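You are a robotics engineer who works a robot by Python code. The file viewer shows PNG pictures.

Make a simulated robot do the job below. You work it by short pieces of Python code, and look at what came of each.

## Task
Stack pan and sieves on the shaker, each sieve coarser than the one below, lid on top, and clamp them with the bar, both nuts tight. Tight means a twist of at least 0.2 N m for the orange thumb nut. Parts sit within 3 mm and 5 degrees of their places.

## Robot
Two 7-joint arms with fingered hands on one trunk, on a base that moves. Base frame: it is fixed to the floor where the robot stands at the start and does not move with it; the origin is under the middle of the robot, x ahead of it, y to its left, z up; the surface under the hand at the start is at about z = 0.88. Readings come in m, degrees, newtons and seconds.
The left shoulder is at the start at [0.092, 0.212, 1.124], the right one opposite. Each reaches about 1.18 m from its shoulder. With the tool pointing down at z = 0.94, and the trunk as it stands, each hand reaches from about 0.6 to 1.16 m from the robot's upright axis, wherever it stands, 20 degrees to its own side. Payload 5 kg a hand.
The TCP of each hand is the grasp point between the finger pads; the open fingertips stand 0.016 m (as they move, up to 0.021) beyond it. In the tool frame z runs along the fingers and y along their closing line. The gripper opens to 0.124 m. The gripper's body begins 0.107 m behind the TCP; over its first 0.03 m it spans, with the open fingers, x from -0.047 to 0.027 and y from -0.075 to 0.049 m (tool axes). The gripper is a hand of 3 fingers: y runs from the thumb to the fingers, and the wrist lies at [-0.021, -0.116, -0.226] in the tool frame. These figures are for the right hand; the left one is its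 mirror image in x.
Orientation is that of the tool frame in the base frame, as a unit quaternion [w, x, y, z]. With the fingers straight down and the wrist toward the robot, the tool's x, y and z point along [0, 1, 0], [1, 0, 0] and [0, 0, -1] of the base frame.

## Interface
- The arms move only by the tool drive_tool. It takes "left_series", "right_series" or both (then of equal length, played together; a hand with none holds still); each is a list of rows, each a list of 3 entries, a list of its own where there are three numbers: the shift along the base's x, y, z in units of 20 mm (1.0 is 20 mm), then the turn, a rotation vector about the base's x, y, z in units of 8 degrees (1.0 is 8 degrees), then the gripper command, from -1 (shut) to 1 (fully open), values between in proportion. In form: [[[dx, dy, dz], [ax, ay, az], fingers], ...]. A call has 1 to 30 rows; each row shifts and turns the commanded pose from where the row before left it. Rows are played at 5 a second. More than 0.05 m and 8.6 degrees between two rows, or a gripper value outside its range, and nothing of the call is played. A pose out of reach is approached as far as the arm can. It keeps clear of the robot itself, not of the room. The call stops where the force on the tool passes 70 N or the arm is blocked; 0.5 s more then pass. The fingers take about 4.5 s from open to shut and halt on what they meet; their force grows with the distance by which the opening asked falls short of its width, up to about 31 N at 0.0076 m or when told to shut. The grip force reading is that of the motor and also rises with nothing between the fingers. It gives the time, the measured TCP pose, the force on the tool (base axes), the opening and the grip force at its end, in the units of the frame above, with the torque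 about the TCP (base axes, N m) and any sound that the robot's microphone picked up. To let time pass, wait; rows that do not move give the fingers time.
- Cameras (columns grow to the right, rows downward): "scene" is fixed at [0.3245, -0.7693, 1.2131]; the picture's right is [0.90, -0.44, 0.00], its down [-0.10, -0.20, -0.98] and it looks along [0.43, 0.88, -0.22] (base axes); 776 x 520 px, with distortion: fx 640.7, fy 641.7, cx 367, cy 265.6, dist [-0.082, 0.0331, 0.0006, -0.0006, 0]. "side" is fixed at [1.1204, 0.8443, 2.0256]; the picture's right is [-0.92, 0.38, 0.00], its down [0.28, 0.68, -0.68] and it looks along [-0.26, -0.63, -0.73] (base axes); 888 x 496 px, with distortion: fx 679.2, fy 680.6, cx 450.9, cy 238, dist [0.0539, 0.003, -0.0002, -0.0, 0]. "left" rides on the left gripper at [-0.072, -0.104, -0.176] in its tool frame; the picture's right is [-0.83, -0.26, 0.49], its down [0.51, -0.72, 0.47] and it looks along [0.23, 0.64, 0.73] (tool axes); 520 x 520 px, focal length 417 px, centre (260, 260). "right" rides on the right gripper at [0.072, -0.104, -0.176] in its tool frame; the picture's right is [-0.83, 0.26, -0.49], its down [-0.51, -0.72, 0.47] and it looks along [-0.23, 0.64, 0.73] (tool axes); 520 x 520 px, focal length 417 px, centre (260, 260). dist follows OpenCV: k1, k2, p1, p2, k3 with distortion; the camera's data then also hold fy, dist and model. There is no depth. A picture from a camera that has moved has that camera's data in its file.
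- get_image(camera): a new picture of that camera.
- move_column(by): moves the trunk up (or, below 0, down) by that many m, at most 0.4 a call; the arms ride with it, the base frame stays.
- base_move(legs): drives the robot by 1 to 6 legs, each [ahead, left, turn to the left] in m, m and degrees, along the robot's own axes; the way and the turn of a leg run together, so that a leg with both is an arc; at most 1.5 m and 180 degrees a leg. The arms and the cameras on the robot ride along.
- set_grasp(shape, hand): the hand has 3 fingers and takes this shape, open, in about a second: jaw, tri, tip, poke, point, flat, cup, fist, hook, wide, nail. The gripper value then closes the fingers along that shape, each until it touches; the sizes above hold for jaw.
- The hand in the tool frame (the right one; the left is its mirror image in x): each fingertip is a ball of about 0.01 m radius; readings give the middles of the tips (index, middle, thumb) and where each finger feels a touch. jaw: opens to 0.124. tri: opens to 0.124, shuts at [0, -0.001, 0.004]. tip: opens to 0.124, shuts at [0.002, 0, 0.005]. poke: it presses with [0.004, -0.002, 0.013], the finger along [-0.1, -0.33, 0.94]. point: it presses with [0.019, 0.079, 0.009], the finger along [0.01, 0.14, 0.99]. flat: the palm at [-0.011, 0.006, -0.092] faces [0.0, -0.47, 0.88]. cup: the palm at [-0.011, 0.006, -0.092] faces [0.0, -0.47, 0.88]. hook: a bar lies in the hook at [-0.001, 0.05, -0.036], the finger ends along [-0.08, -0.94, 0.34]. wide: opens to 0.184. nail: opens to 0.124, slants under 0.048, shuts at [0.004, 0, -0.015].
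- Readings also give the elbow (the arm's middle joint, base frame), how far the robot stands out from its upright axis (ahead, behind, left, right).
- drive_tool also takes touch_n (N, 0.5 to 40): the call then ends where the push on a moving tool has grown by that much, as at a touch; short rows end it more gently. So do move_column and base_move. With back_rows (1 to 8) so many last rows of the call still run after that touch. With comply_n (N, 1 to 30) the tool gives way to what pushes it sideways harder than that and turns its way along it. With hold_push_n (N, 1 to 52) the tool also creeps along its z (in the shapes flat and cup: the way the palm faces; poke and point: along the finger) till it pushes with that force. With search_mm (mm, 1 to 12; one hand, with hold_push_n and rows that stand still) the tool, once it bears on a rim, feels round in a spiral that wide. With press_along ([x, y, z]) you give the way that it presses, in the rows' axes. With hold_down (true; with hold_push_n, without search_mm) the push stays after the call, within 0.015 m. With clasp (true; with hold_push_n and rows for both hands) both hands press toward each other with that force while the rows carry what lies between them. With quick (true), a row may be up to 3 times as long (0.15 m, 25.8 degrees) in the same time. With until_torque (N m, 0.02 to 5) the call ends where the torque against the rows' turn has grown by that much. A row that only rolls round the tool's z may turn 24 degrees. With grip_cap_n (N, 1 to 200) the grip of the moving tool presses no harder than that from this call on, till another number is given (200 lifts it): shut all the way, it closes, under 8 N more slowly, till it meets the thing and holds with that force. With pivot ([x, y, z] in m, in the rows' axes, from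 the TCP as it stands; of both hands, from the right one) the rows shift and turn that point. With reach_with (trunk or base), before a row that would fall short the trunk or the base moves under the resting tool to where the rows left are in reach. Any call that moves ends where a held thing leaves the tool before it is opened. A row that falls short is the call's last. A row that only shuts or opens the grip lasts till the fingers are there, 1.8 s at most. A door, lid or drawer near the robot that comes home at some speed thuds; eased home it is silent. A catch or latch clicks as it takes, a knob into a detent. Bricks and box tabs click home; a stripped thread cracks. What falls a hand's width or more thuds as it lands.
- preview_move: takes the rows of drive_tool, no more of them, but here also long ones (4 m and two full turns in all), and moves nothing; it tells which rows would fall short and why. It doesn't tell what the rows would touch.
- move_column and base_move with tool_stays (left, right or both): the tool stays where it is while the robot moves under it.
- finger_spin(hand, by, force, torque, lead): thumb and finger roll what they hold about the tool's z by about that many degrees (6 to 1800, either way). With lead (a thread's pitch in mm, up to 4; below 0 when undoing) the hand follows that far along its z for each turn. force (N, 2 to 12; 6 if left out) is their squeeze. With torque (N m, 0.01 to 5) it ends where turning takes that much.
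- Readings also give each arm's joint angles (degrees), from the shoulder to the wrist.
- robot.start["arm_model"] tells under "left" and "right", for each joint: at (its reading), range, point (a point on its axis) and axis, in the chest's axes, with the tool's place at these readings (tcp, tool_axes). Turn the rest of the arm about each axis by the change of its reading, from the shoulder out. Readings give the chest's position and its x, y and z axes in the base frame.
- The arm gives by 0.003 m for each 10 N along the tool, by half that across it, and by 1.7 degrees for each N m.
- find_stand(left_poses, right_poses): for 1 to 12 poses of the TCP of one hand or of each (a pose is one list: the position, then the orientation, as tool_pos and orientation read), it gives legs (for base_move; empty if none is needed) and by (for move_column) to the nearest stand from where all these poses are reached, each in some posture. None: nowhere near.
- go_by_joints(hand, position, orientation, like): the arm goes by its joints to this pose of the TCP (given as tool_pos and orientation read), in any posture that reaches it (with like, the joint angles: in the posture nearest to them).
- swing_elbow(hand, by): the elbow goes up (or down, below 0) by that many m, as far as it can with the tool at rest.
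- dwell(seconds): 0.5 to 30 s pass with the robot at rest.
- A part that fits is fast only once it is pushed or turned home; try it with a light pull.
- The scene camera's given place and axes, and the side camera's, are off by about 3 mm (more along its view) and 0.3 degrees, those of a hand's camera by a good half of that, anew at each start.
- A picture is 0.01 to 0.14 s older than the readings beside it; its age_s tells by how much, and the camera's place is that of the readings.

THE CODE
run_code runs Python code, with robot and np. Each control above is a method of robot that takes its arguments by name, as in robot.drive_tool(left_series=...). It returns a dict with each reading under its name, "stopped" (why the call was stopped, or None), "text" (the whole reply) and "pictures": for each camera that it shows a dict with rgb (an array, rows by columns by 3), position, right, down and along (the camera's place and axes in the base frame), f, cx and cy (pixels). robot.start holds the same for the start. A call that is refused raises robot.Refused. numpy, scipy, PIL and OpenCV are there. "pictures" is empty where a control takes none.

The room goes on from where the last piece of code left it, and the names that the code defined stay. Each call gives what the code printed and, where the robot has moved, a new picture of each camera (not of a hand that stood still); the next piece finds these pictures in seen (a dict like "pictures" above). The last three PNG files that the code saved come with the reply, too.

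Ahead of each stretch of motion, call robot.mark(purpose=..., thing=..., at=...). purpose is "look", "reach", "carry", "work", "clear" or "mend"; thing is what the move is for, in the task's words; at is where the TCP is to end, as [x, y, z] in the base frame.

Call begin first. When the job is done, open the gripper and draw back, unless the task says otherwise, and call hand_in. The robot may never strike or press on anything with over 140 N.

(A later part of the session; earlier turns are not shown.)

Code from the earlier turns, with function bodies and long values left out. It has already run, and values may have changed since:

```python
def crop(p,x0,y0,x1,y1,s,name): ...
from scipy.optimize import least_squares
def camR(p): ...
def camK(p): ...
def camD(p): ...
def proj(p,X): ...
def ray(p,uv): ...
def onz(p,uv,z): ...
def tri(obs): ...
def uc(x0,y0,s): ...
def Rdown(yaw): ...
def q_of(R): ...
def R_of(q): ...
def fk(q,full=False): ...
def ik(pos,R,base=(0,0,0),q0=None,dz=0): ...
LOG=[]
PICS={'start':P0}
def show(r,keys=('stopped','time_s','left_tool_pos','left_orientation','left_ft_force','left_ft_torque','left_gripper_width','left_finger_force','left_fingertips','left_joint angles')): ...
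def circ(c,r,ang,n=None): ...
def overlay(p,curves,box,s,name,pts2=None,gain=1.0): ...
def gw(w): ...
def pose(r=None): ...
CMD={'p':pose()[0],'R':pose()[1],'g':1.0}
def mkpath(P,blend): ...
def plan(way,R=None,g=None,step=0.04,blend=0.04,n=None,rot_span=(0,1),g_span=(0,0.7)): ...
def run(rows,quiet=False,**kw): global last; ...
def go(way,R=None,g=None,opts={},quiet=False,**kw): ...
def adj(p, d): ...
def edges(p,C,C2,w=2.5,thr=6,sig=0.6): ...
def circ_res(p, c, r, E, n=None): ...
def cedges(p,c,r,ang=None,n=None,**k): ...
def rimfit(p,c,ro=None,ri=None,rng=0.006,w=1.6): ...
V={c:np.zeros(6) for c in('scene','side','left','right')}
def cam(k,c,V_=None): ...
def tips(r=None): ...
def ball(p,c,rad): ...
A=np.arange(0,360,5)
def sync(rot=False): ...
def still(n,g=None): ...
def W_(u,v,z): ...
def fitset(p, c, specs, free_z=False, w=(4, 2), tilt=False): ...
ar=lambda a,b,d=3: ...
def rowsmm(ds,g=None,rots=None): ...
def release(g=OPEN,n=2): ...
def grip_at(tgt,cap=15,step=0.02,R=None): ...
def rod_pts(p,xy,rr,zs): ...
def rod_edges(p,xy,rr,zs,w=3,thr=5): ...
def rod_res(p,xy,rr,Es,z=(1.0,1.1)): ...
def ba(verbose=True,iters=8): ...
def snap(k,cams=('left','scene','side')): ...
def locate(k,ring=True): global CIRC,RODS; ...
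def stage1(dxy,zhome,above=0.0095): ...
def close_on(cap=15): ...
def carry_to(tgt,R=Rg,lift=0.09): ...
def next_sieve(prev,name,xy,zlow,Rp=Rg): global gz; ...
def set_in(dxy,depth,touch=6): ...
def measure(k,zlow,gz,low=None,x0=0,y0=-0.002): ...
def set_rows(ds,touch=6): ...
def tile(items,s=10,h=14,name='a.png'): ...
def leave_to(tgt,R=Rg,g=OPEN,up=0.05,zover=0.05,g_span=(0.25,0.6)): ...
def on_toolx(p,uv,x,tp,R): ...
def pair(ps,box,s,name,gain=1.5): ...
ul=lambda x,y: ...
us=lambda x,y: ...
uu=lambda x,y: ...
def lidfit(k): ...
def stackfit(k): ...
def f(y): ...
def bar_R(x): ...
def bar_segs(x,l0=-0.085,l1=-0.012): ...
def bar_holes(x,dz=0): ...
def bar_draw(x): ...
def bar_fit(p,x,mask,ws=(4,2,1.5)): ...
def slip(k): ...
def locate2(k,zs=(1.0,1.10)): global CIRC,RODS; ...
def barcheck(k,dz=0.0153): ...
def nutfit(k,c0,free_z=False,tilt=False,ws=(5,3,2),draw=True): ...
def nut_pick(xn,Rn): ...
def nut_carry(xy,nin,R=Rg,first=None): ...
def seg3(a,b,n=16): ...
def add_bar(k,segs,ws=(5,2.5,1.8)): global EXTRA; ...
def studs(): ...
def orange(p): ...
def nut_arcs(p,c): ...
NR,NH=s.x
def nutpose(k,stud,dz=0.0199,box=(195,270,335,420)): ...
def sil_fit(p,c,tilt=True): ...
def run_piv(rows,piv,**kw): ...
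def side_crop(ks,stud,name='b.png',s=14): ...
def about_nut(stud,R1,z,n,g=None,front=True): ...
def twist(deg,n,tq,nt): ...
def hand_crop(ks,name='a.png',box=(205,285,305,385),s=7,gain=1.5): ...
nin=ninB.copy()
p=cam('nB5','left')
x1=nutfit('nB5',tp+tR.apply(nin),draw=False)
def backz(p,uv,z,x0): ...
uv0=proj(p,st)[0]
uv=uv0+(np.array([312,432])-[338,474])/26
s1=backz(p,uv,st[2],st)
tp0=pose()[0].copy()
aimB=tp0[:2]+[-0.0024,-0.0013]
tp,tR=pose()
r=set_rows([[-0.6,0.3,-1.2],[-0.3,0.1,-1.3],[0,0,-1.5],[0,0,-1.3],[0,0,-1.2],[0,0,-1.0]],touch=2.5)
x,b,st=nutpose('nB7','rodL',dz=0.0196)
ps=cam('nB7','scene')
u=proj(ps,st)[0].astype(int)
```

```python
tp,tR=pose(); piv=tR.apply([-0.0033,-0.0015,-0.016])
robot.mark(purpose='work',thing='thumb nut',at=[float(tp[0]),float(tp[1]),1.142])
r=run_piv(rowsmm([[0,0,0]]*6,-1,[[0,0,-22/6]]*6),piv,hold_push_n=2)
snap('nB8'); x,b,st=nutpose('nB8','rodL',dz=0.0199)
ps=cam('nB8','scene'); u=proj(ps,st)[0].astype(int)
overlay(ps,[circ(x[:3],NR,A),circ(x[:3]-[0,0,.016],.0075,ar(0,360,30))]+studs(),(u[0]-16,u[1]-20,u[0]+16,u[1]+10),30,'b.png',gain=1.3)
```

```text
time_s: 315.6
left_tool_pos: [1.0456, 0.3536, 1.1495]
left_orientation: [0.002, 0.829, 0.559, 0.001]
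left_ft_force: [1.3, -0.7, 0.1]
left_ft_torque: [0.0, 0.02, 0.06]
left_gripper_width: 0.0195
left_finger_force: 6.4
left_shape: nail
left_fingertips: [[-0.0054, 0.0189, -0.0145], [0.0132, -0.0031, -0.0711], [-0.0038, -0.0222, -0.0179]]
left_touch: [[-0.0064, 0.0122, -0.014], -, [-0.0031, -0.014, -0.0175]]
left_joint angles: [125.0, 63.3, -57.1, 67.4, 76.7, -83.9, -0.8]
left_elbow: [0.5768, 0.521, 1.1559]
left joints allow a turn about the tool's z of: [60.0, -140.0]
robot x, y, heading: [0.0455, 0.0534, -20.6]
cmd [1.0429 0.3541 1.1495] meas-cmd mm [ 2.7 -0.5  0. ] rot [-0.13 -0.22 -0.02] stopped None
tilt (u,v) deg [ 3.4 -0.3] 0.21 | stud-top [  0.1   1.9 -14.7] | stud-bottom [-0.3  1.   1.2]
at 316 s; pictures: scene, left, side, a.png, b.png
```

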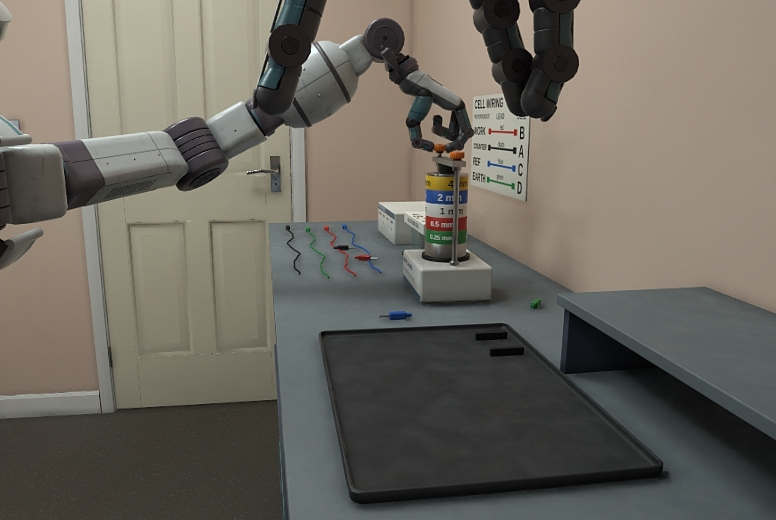

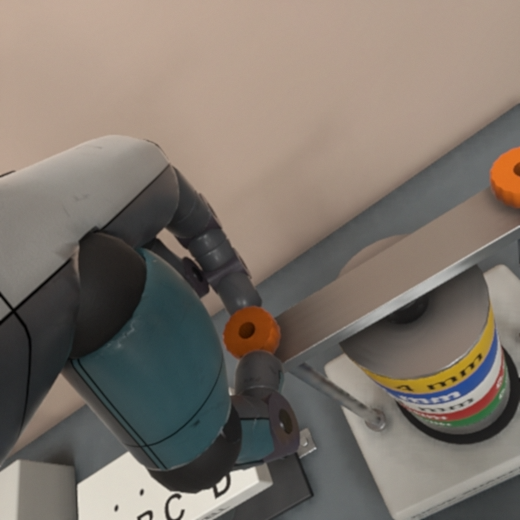

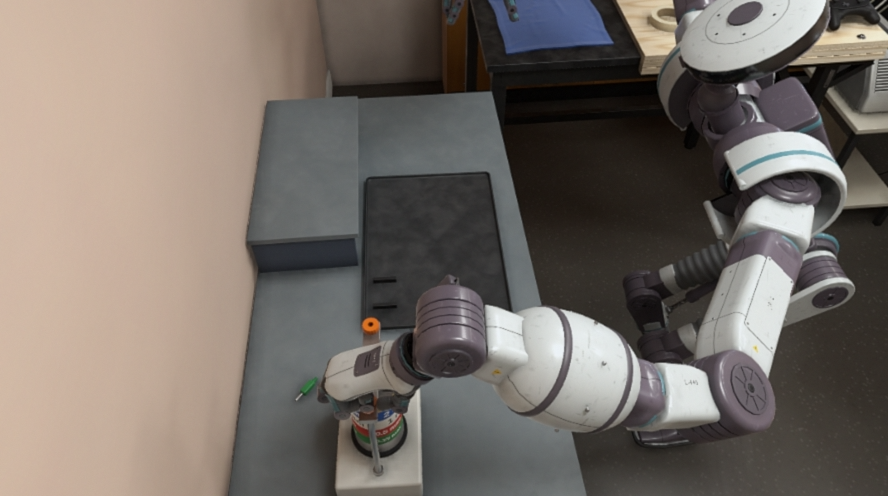

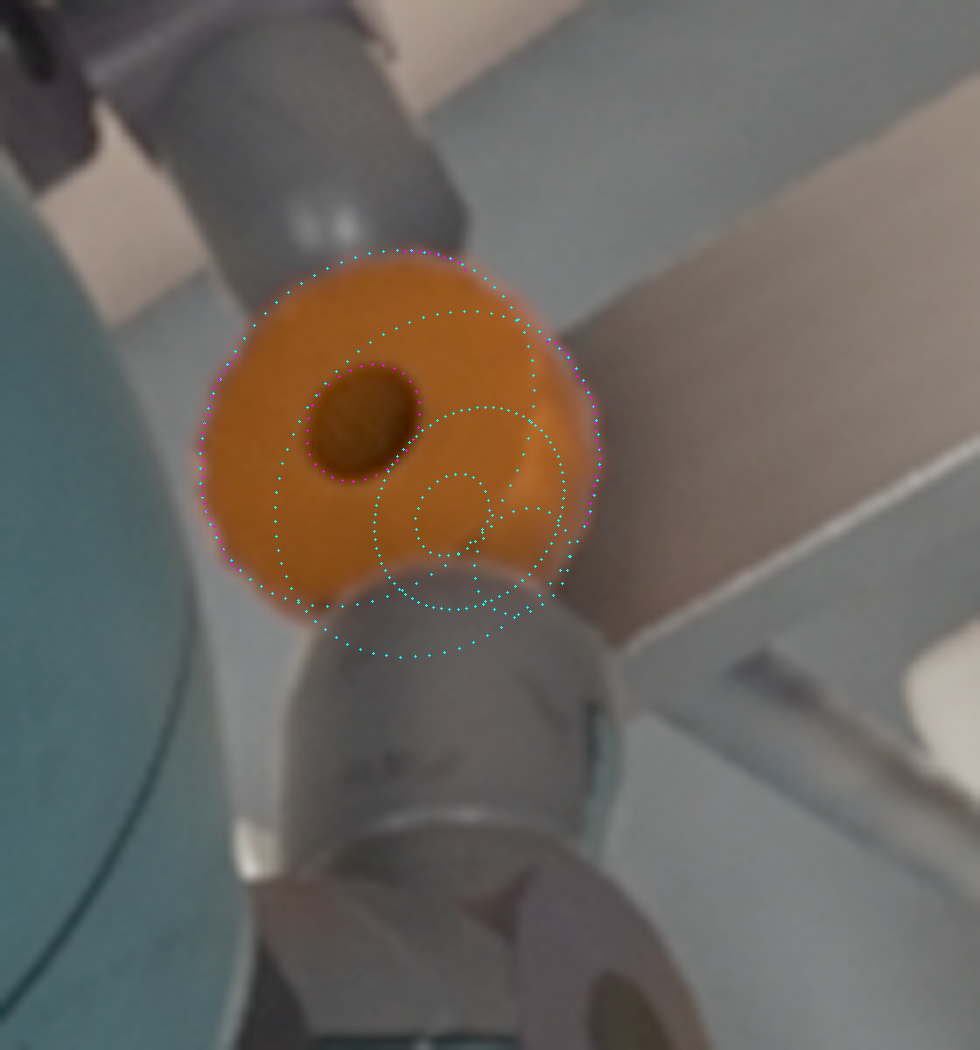

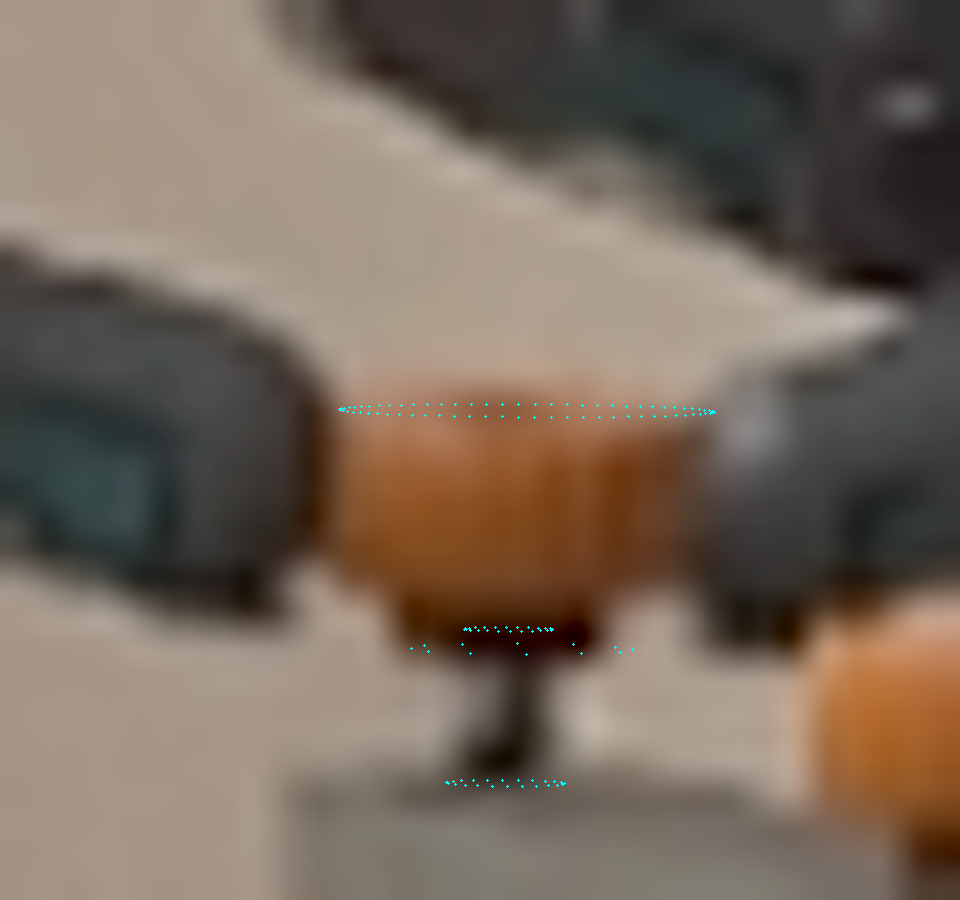

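```python
r=set_rows([[0.1,0.9,0],[0.1,0.8,-0.4],[0,0,-0.9],[0,0,-0.9],[0,0,-0.9]],touch=2.5)
print(r.get('left_touch'))
def chk(k):
    snap(k); x,b,st=nutpose(k,'rodL',dz=0.0199)
    ps=cam(k,'scene'); u=proj(ps,st)[0].astype(int)
    overlay(ps,[circ(x[:3],NR,A),circ(x[:3]-[0,0,.016],.0075,ar(0,360,30))]+studs(),(u[0]-16,u[1]-20,u[0]+16,u[1]+10),30,'b.png',gain=1.3)
    return x
x=chk('nB9')
```

```text
cmd [1.0458 0.3553 1.1464] meas-cmd mm [-0.6 -1.2  3.5] rot [-0.28 -0.19  0.08] stopped stopped in row 5 (left hand): the force on the tool changed by as much as was asked; the commanded pose now lies on the row's line, as far along as the tool got
{'left_tool_pos': [1.0452, 0.3541, 1.1499], 'left_ft_force': [1.8, -0.3, 1.5], 'left_ft_torque': [-0.01, -0.03, -0.02], 'left_gripper_width': 0.0195}
[]
[[-0.0053, 0.0115, -0.0138], None, [-0.0028, -0.0145, -0.0177]]
tilt (u,v) deg [-2.4  0.4] 0.27 | stud-top [  0.4  -0.5 -15.2] | stud-bottom [0.7 0.1 0.8]
at 317 s; pictures: scene, side, a.png, b.png
```

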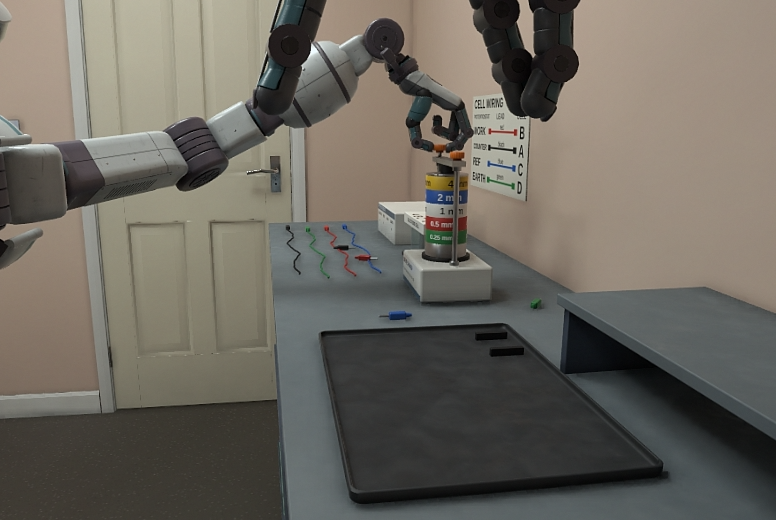

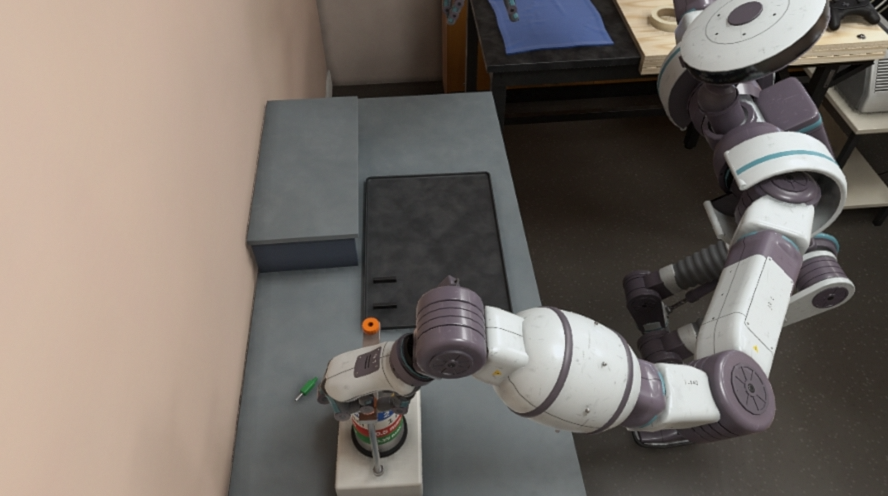

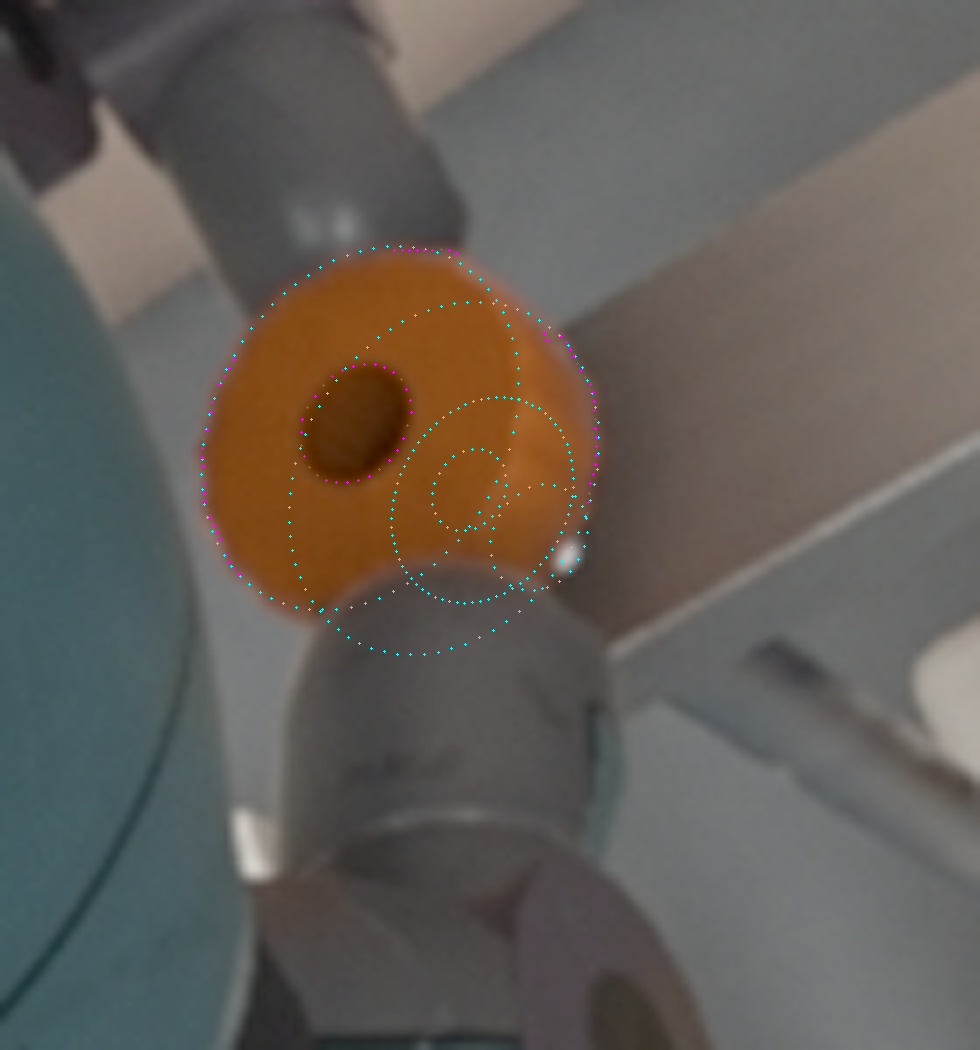

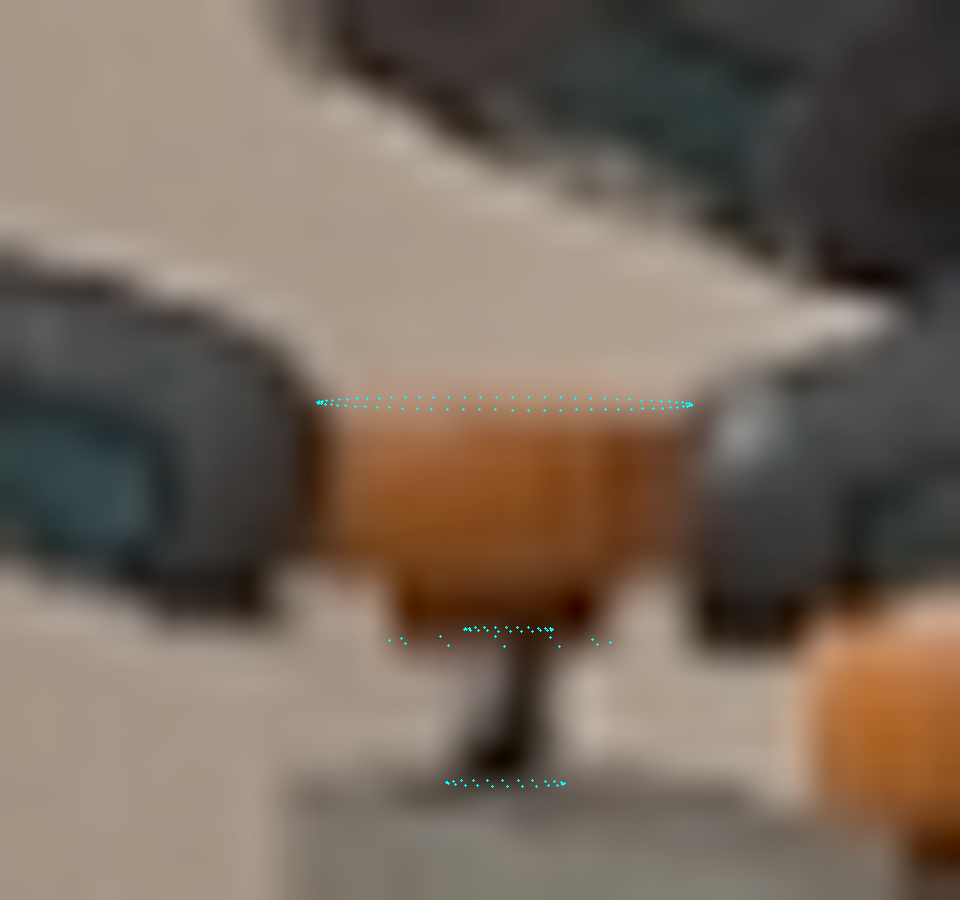

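```python
for q in LOG:
    if 160<q['time_s']<180: print(q['time_s'],q['left_tool_pos'],q['left_orientation'],q['left_ft_force'],q.get('left_mean force'),q['left_ft_torque'],(q['stopped'] or '')[:20])
ks=[k for k in PICS if 'scene' in PICS[k]]; print(ks[-32:])
def nut_top_row(k,stud):
    p=cam(k,'scene'); u=proj(p,np.r_[V[stud][:2],1.166])[0]; im=p['rgb'].astype(float)
    c=int(round(u[0])); r0=int(u[1])-10
    col=im[r0:r0+22,c-3:c+4].mean(1); g=col.mean(1)
    o=(col[:,0]-col[:,2])/col.sum(1); i=int(np.argmax(o>0.3))
    hi=g[i-3]; lo=g[i+1]; j=i-3+np.sum(np.clip((g[i-3:i+2]-lo)/(hi-lo),0,1))-0.5
    s=proj(p,np.r_[V[stud][:2],1.167])[0][1]-u[1]
    return round(1.166+0.001*(r0+j-u[1])/s,4)
for k in ks[-32:]:
    try: print(k,nut_top_row(k,'rodL' if k.startswith('nB') else 'rodR'))
    except Exception as e: print(k,e)
```

```text
161.7 [0.6225, -0.2763, 0.8823] [0.0, 0.887, 0.462, 0.0] [0.0, -0.1, 0.2] [-0.1, -0.06, -0.11] [0.0, -0.01, -0.03] 
167.0 [1.0013, 0.2255, 1.1594] [-0.001, 0.816, 0.578, 0.0] [0.2, 0.6, 1.0] None [-0.01, 0.02, -0.02] 
167.7 [0.9989, 0.2216, 1.1555] [0.022, 0.817, 0.576, 0.015] [0.5, -1.0, -0.5] None [-0.02, 0.02, 0.03] 
168.5 [1.0034, 0.2222, 1.1549] [0.023, 0.816, 0.577, 0.014] [0.2, -0.1, 0.8] None [-0.03, -0.01, 0.01] 
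170.1 [1.0025, 0.2223, 1.1518] [0.023, 0.816, 0.577, 0.014] [0.6, 0.6, 0.2] None [-0.02, 0.0, 0.0] stopped in row 6 (le
172.0 [1.0008, 0.2236, 1.1494] [0.023, 0.816, 0.577, 0.014] [0.5, -0.5, -0.2] None [-0.01, 0.0, 0.01] stopped in row 7 (le
172.7 [1.0013, 0.2245, 1.1495] [0.003, 0.816, 0.576, 0.043] [0.2, -1.7, 0.0] None [0.0, -0.02, 0.02] 
174.5 [1.0046, 0.2209, 1.1473] [0.014, 0.952, 0.302, 0.042] [2.0, -2.4, 1.0] [0.73, -3.25, 0.83] [0.08, 0.02, 0.06] 
175.9 [1.0034, 0.2217, 1.1464] [0.012, 0.952, 0.303, 0.041] [0.8, 0.1, -0.2] [0.56, -1.37, 0.72] [-0.01, 0.0, 0.02] 
177.4 [1.0016, 0.2235, 1.1471] [0.003, 0.816, 0.577, -0.001] [0.6, 0.7, 0.3] None [0.03, -0.01, -0.04] 
['h_bar', 'h2_bar', 'h3_bar', 'r_bar', 'at_nutA', 'g_nutA', 'h_nutA', 'h2_nutA', 'h3_nutA', 'h4_nutA', 'h5_nutA', 'h6_nutA', 'h7_nutA', 'nA9', 'nA10', 'nA11', 'nA12', 'nA13', 'nA14', 'nA15', 'nA16', 'nA17', 'nA18', 'nB1', 'nB2', 'nB3', 'nB4', 'nB5', 'nB6', 'nB7', 'nB8', 'nB9']
h_bar 1.1908
h2_bar 1.1908
h3_bar 1.1908
r_bar 1.1908
at_nutA 1.1908
g_nutA 1.1908
h_nutA 1.1791
h2_nutA 1.174
h3_nutA 1.1733
h4_nutA 1.1708
h5_nutA 1.1689
h6_nutA 1.1686
h7_nutA 1.1664
nA9 1.1663
nA10 1.1666
nA11 1.1672
nA12 1.1635
nA13 1.1605
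nA14 1.1616
nA15 1.1619
nA16 1.1616
nA17 1.1613
nA18 1.1616
nB1 1.1939
nB2 1.1939
nB3 1.1939
nB4 1.1939
nB5 1.1919
nB6 1.1736
nB7 1.1699
nB8 1.1705
nB9 1.1699
at 317 s; pictures: none, as the robot has not moved
```

```python
tp,tR=pose(); piv=tR.apply([-0.0035,-0.0015,-0.016])
r=run_piv(rowsmm([[0.35,-0.15,0]]*2+[[0,0,0]]*7,-1,[[0,0,-25/9]]*9),piv,hold_push_n=3)
x=chk('nB10'); print(nut_top_row('nB10','rodL'))
```

```text
time_s: 319.2
left_tool_pos: [1.0465, 0.3513, 1.1465]
left_orientation: [0.004, 0.931, 0.365, 0.001]
left_ft_force: [4.1, -0.8, 3.0]
left_ft_torque: [-0.05, 0.05, 0.05]
left_gripper_width: 0.0195
left_finger_force: 7.3
left_shape: nail
left_fingertips: [[-0.0054, 0.0189, -0.0145], [0.0132, -0.0031, -0.0711], [-0.0038, -0.0222, -0.0179]]
left_touch: [[-0.0067, 0.0118, -0.014], -, [-0.0028, -0.0144, -0.0167]]
left_joint angles: [125.0, 58.9, -53.0, 55.3, 87.8, -89.1, -30.7]
left_elbow: [0.5959, 0.4951, 1.1575]
left joints allow a turn about the tool's z of: [30.0, -160.0]
robot x, y, heading: [0.0455, 0.0534, -20.6]
cmd [1.0465 0.355  1.1499] meas-cmd mm [-0.  -3.7 -3.4] rot [-0.38 -0.27 -0.18] stopped None
tilt (u,v) deg [-3.6  0.7] 0.17 | stud-top [ -1.1  -0.4 -11.7] | stud-bottom [-0.6  0.5  4.2]
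1.1664
at 319 s; pictures: scene, left, side, a.png, b.png
```

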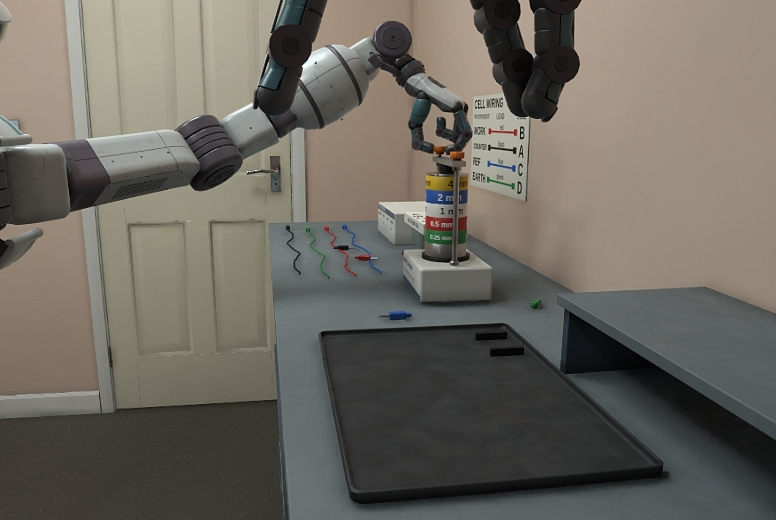

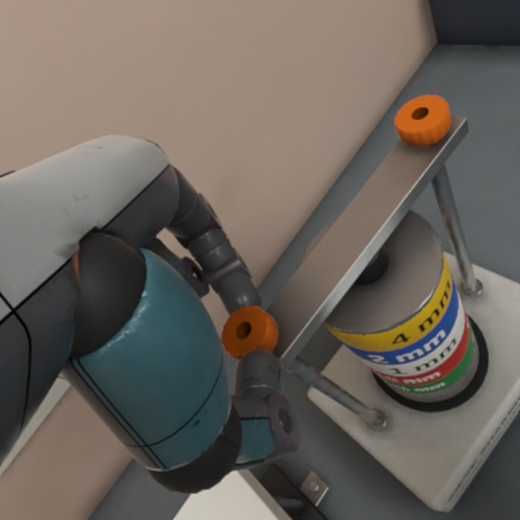

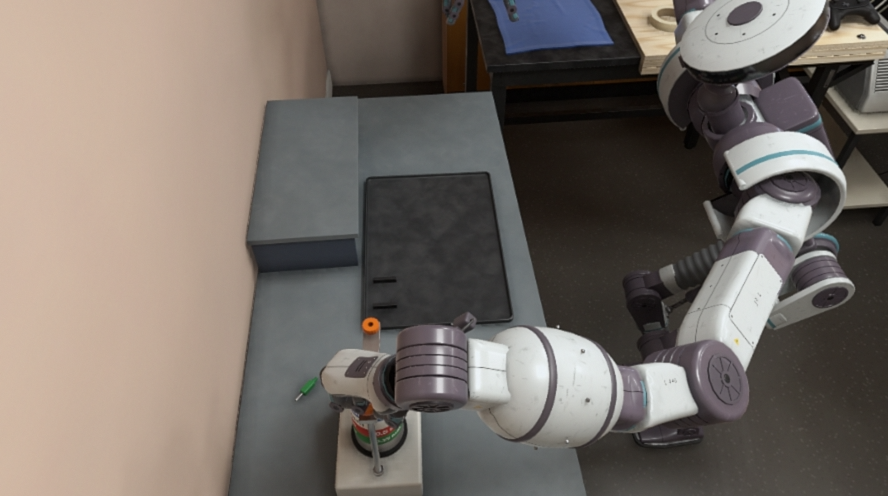

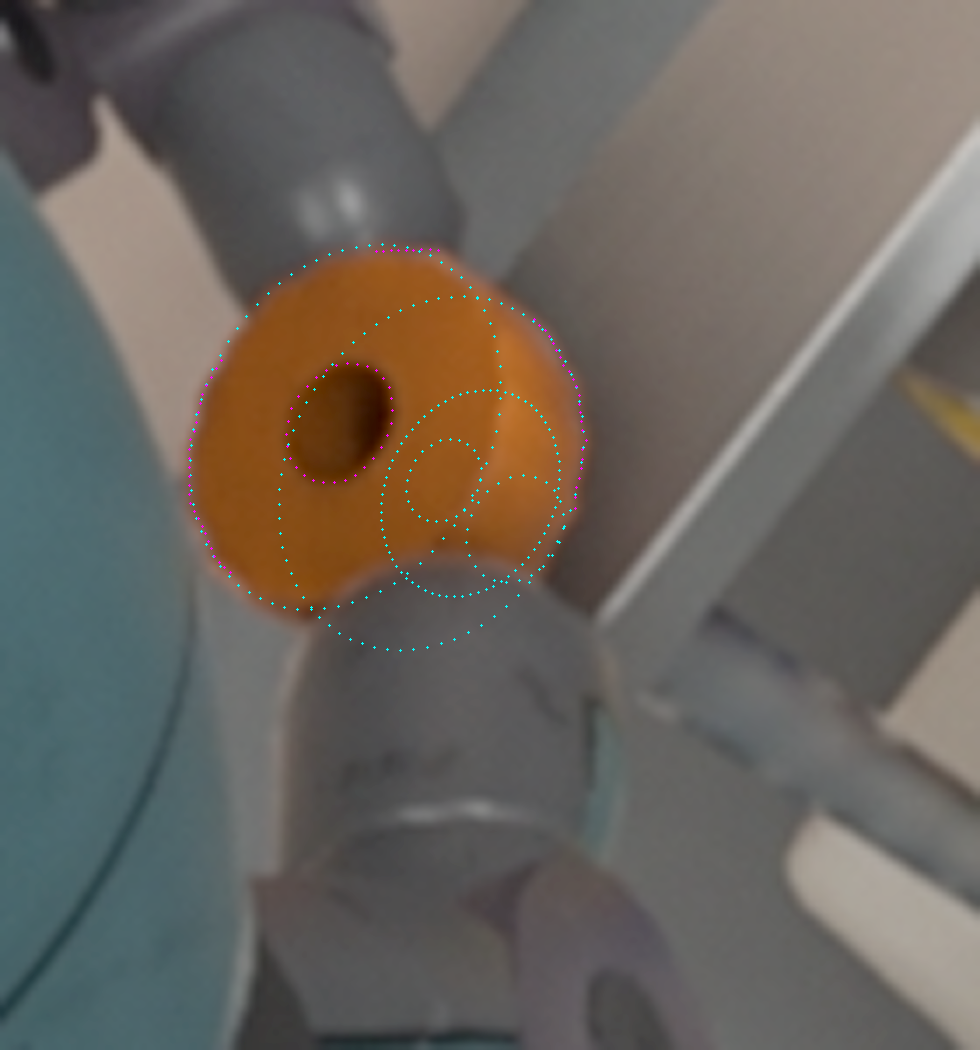

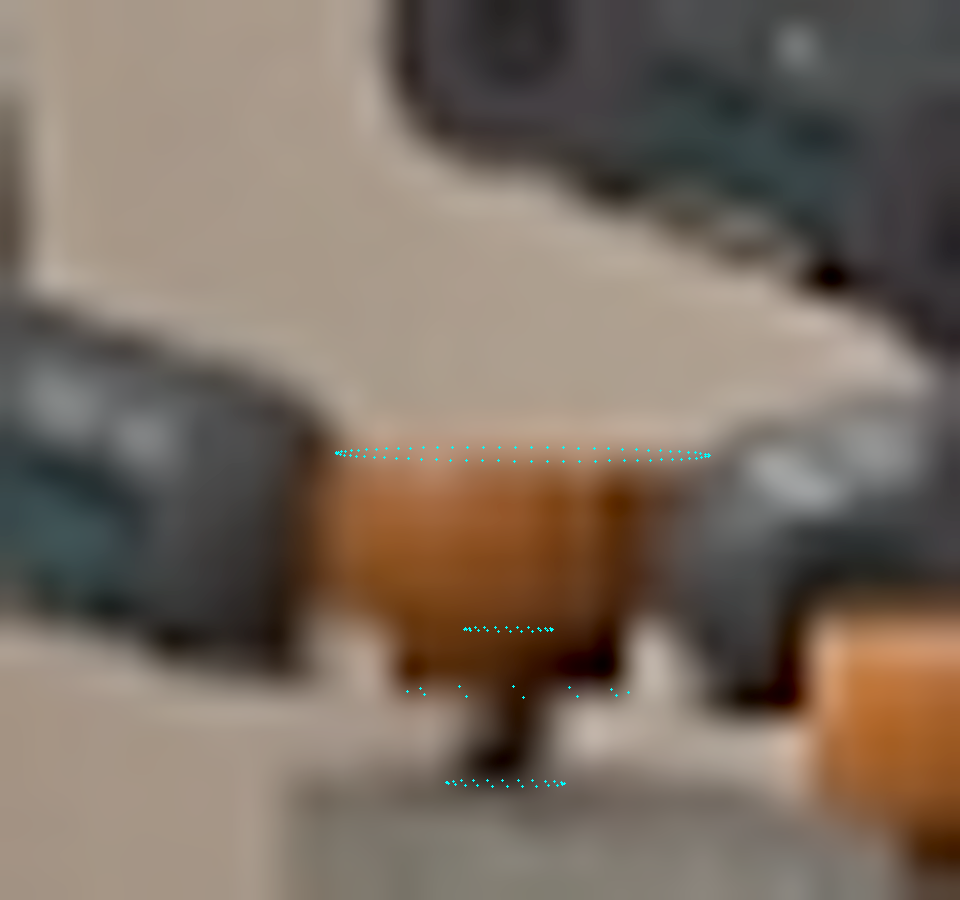

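```python
r=run(still(1,gw(0.036)),quiet=True); print(r.get('left_touch'))
snap('nB11'); print(nut_top_row('nB11','rodL'))
assert r.get('left_touch') is None
R1=Rdown(-8)
rows,piv,at=about_nut(V['rodL'][:2]+np.array([0.0003,-0.0003]),R1,1.1466,5,gw(0.036))
r=run_piv(rows,piv)
snap('nB12'); side_crop(['nB11','nB12'],'rodL'); x=nutfit('nB12',np.r_[V['rodL'][:2],1.1666]); print(nut_top_row('nB12','rodL'))
hand_crop(['nA11','nB12'],box=(200,270,310,400),s=6)
```

```text
cmd [1.0465 0.3513 1.1465] meas-cmd mm [ 0.7  2.4 -0.9] rot [-0.28 -0.23 -0.18] stopped None
None
1.1665
time_s: 322.7
left_tool_pos: [1.0465, 0.3576, 1.1448]
left_orientation: [0.004, 0.754, 0.657, 0.0]
left_ft_force: [-0.3, 0.4, 0.1]
left_ft_torque: [0.05, 0.01, -0.01]
left_gripper_width: 0.0369
left_finger_force: 0.0
left_shape: nail
left_fingertips: [[-0.0048, 0.0278, -0.0144], [0.013, -0.005, -0.0574], [-0.0017, -0.0295, -0.0164]]
left_joint angles: [124.4, 64.1, -57.9, 71.6, 68.6, -84.6, 14.9]
left_elbow: [0.5701, 0.5265, 1.151]
left joints allow a turn about the tool's z of: [70.0, -120.0]
robot x, y, heading: [0.0455, 0.0533, -20.6]
cmd [1.0486 0.3531 1.1466] meas-cmd mm [-2.1  4.5 -1.8] rot [-0.35 -0.3   0.13] stopped None
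nut top [1.0428 0.352  1.1666] 0.06 30 in tool [ -6.1  -2.8 -21.8]
1.1666
at 323 s; pictures: scene, left, side, b.png, a.png
```

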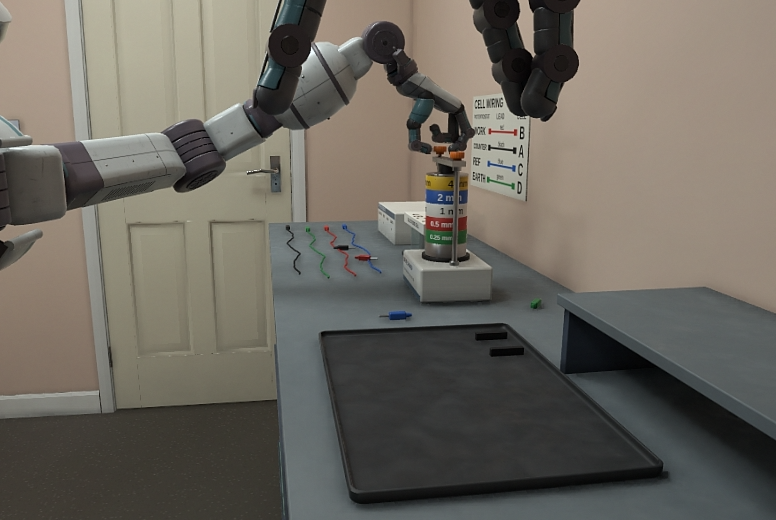

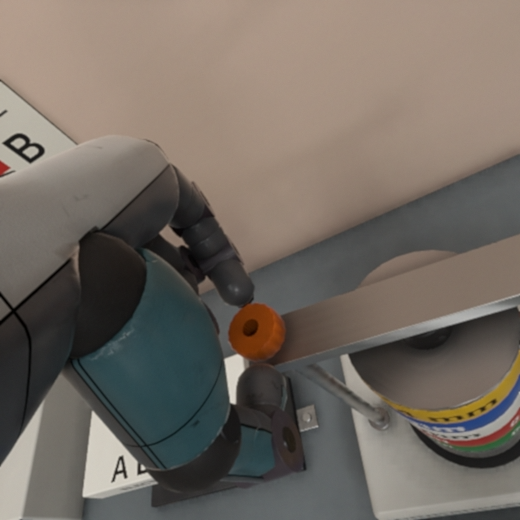

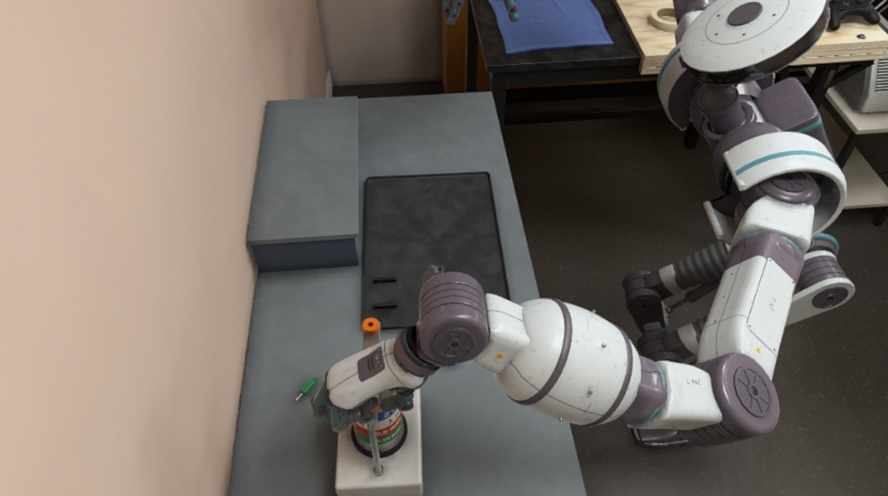

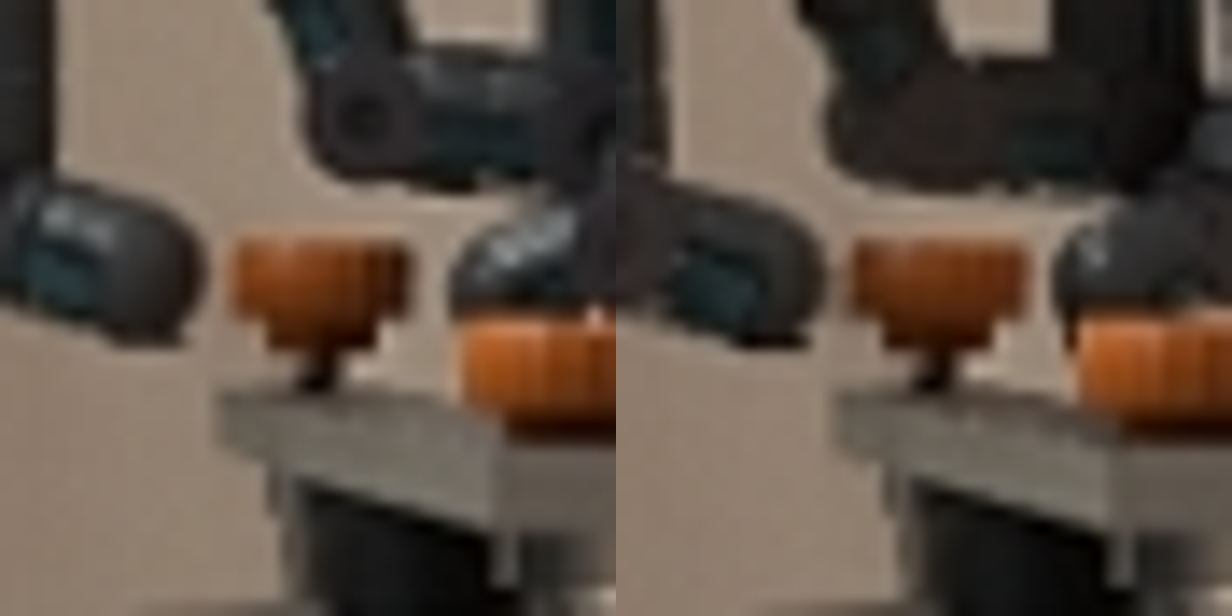

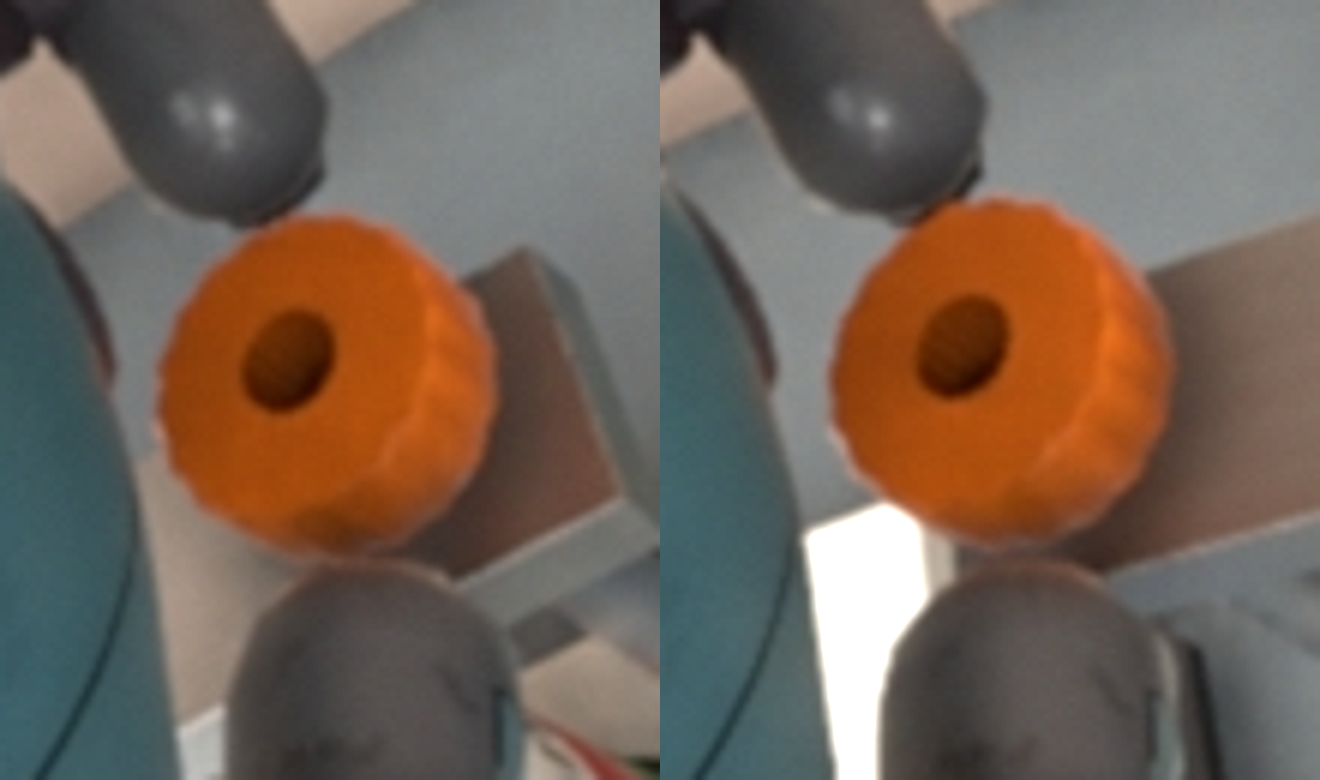

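```python
d=R1.apply([-2.2,0,0])
r=run(rowsmm([[d[0],d[1],0.3]]),quiet=True); print(r['left_tool_pos'])
snap('nB13'); x=nutfit('nB13',np.r_[V['rodL'][:2],1.1666],draw=False)
robot.mark(purpose='work',thing='thumb nut',at=[float(CMD['p'][0]),float(CMD['p'][1]),1.142])
r=robot.finger_spin(hand='left',by=940,force=7,torque=0.09,lead=1.4); last=r; LOG.append(r)
print(r['stopped']); print('\n'.join(l for l in r['text'].split('\n') if not l.startswith(('right','chest','stands','trunk'))))
snap('nB14'); side_crop(['nB13','nB14'],'rodL'); print(nut_top_row('nB14','rodL')); hand_crop(['nB13','nB14'],box=(200,270,310,400),s=6)
```

```text
cmd [1.0462 0.3536 1.1469] meas-cmd mm [ 1.4  1.5 -1.7] rot [-0.35 -0.3   0.05] stopped None
[1.0476, 0.3551, 1.1452]
nut top [1.0439 0.3522 1.1666] 0.09 30 in tool [ -3.5  -3.1 -21.4]
None
time_s: 383.5
left_tool_pos: [1.0466, 0.3554, 1.1427]
left_orientation: [0.004, 0.755, 0.655, 0.001]
left_ft_force: [-0.5, 0.3, 0.6]
left_mean force: [0.55, 0.24, 0.08]
left_ft_torque: [-0.01, -0.03, 0.01]
left_gripper_width: 0.0269
left_finger_force: 0.1
left_shape: nail
left_fingertips: [[-0.0062, 0.0231, -0.0138], [0.0132, -0.0028, -0.0626], [-0.003, -0.0244, -0.0176]]
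left_joint angles: [123.9, 64.2, -57.8, 72.0, 68.6, -84.4, 15.2]
left_elbow: [0.5739, 0.5297, 1.1486]
robot x, y, heading: [0.0455, 0.0534, -20.6]
fingers rolled: 939.0
strokes: 29
1.1618
at 383 s; pictures: scene, left, side, b.png, a.png
```

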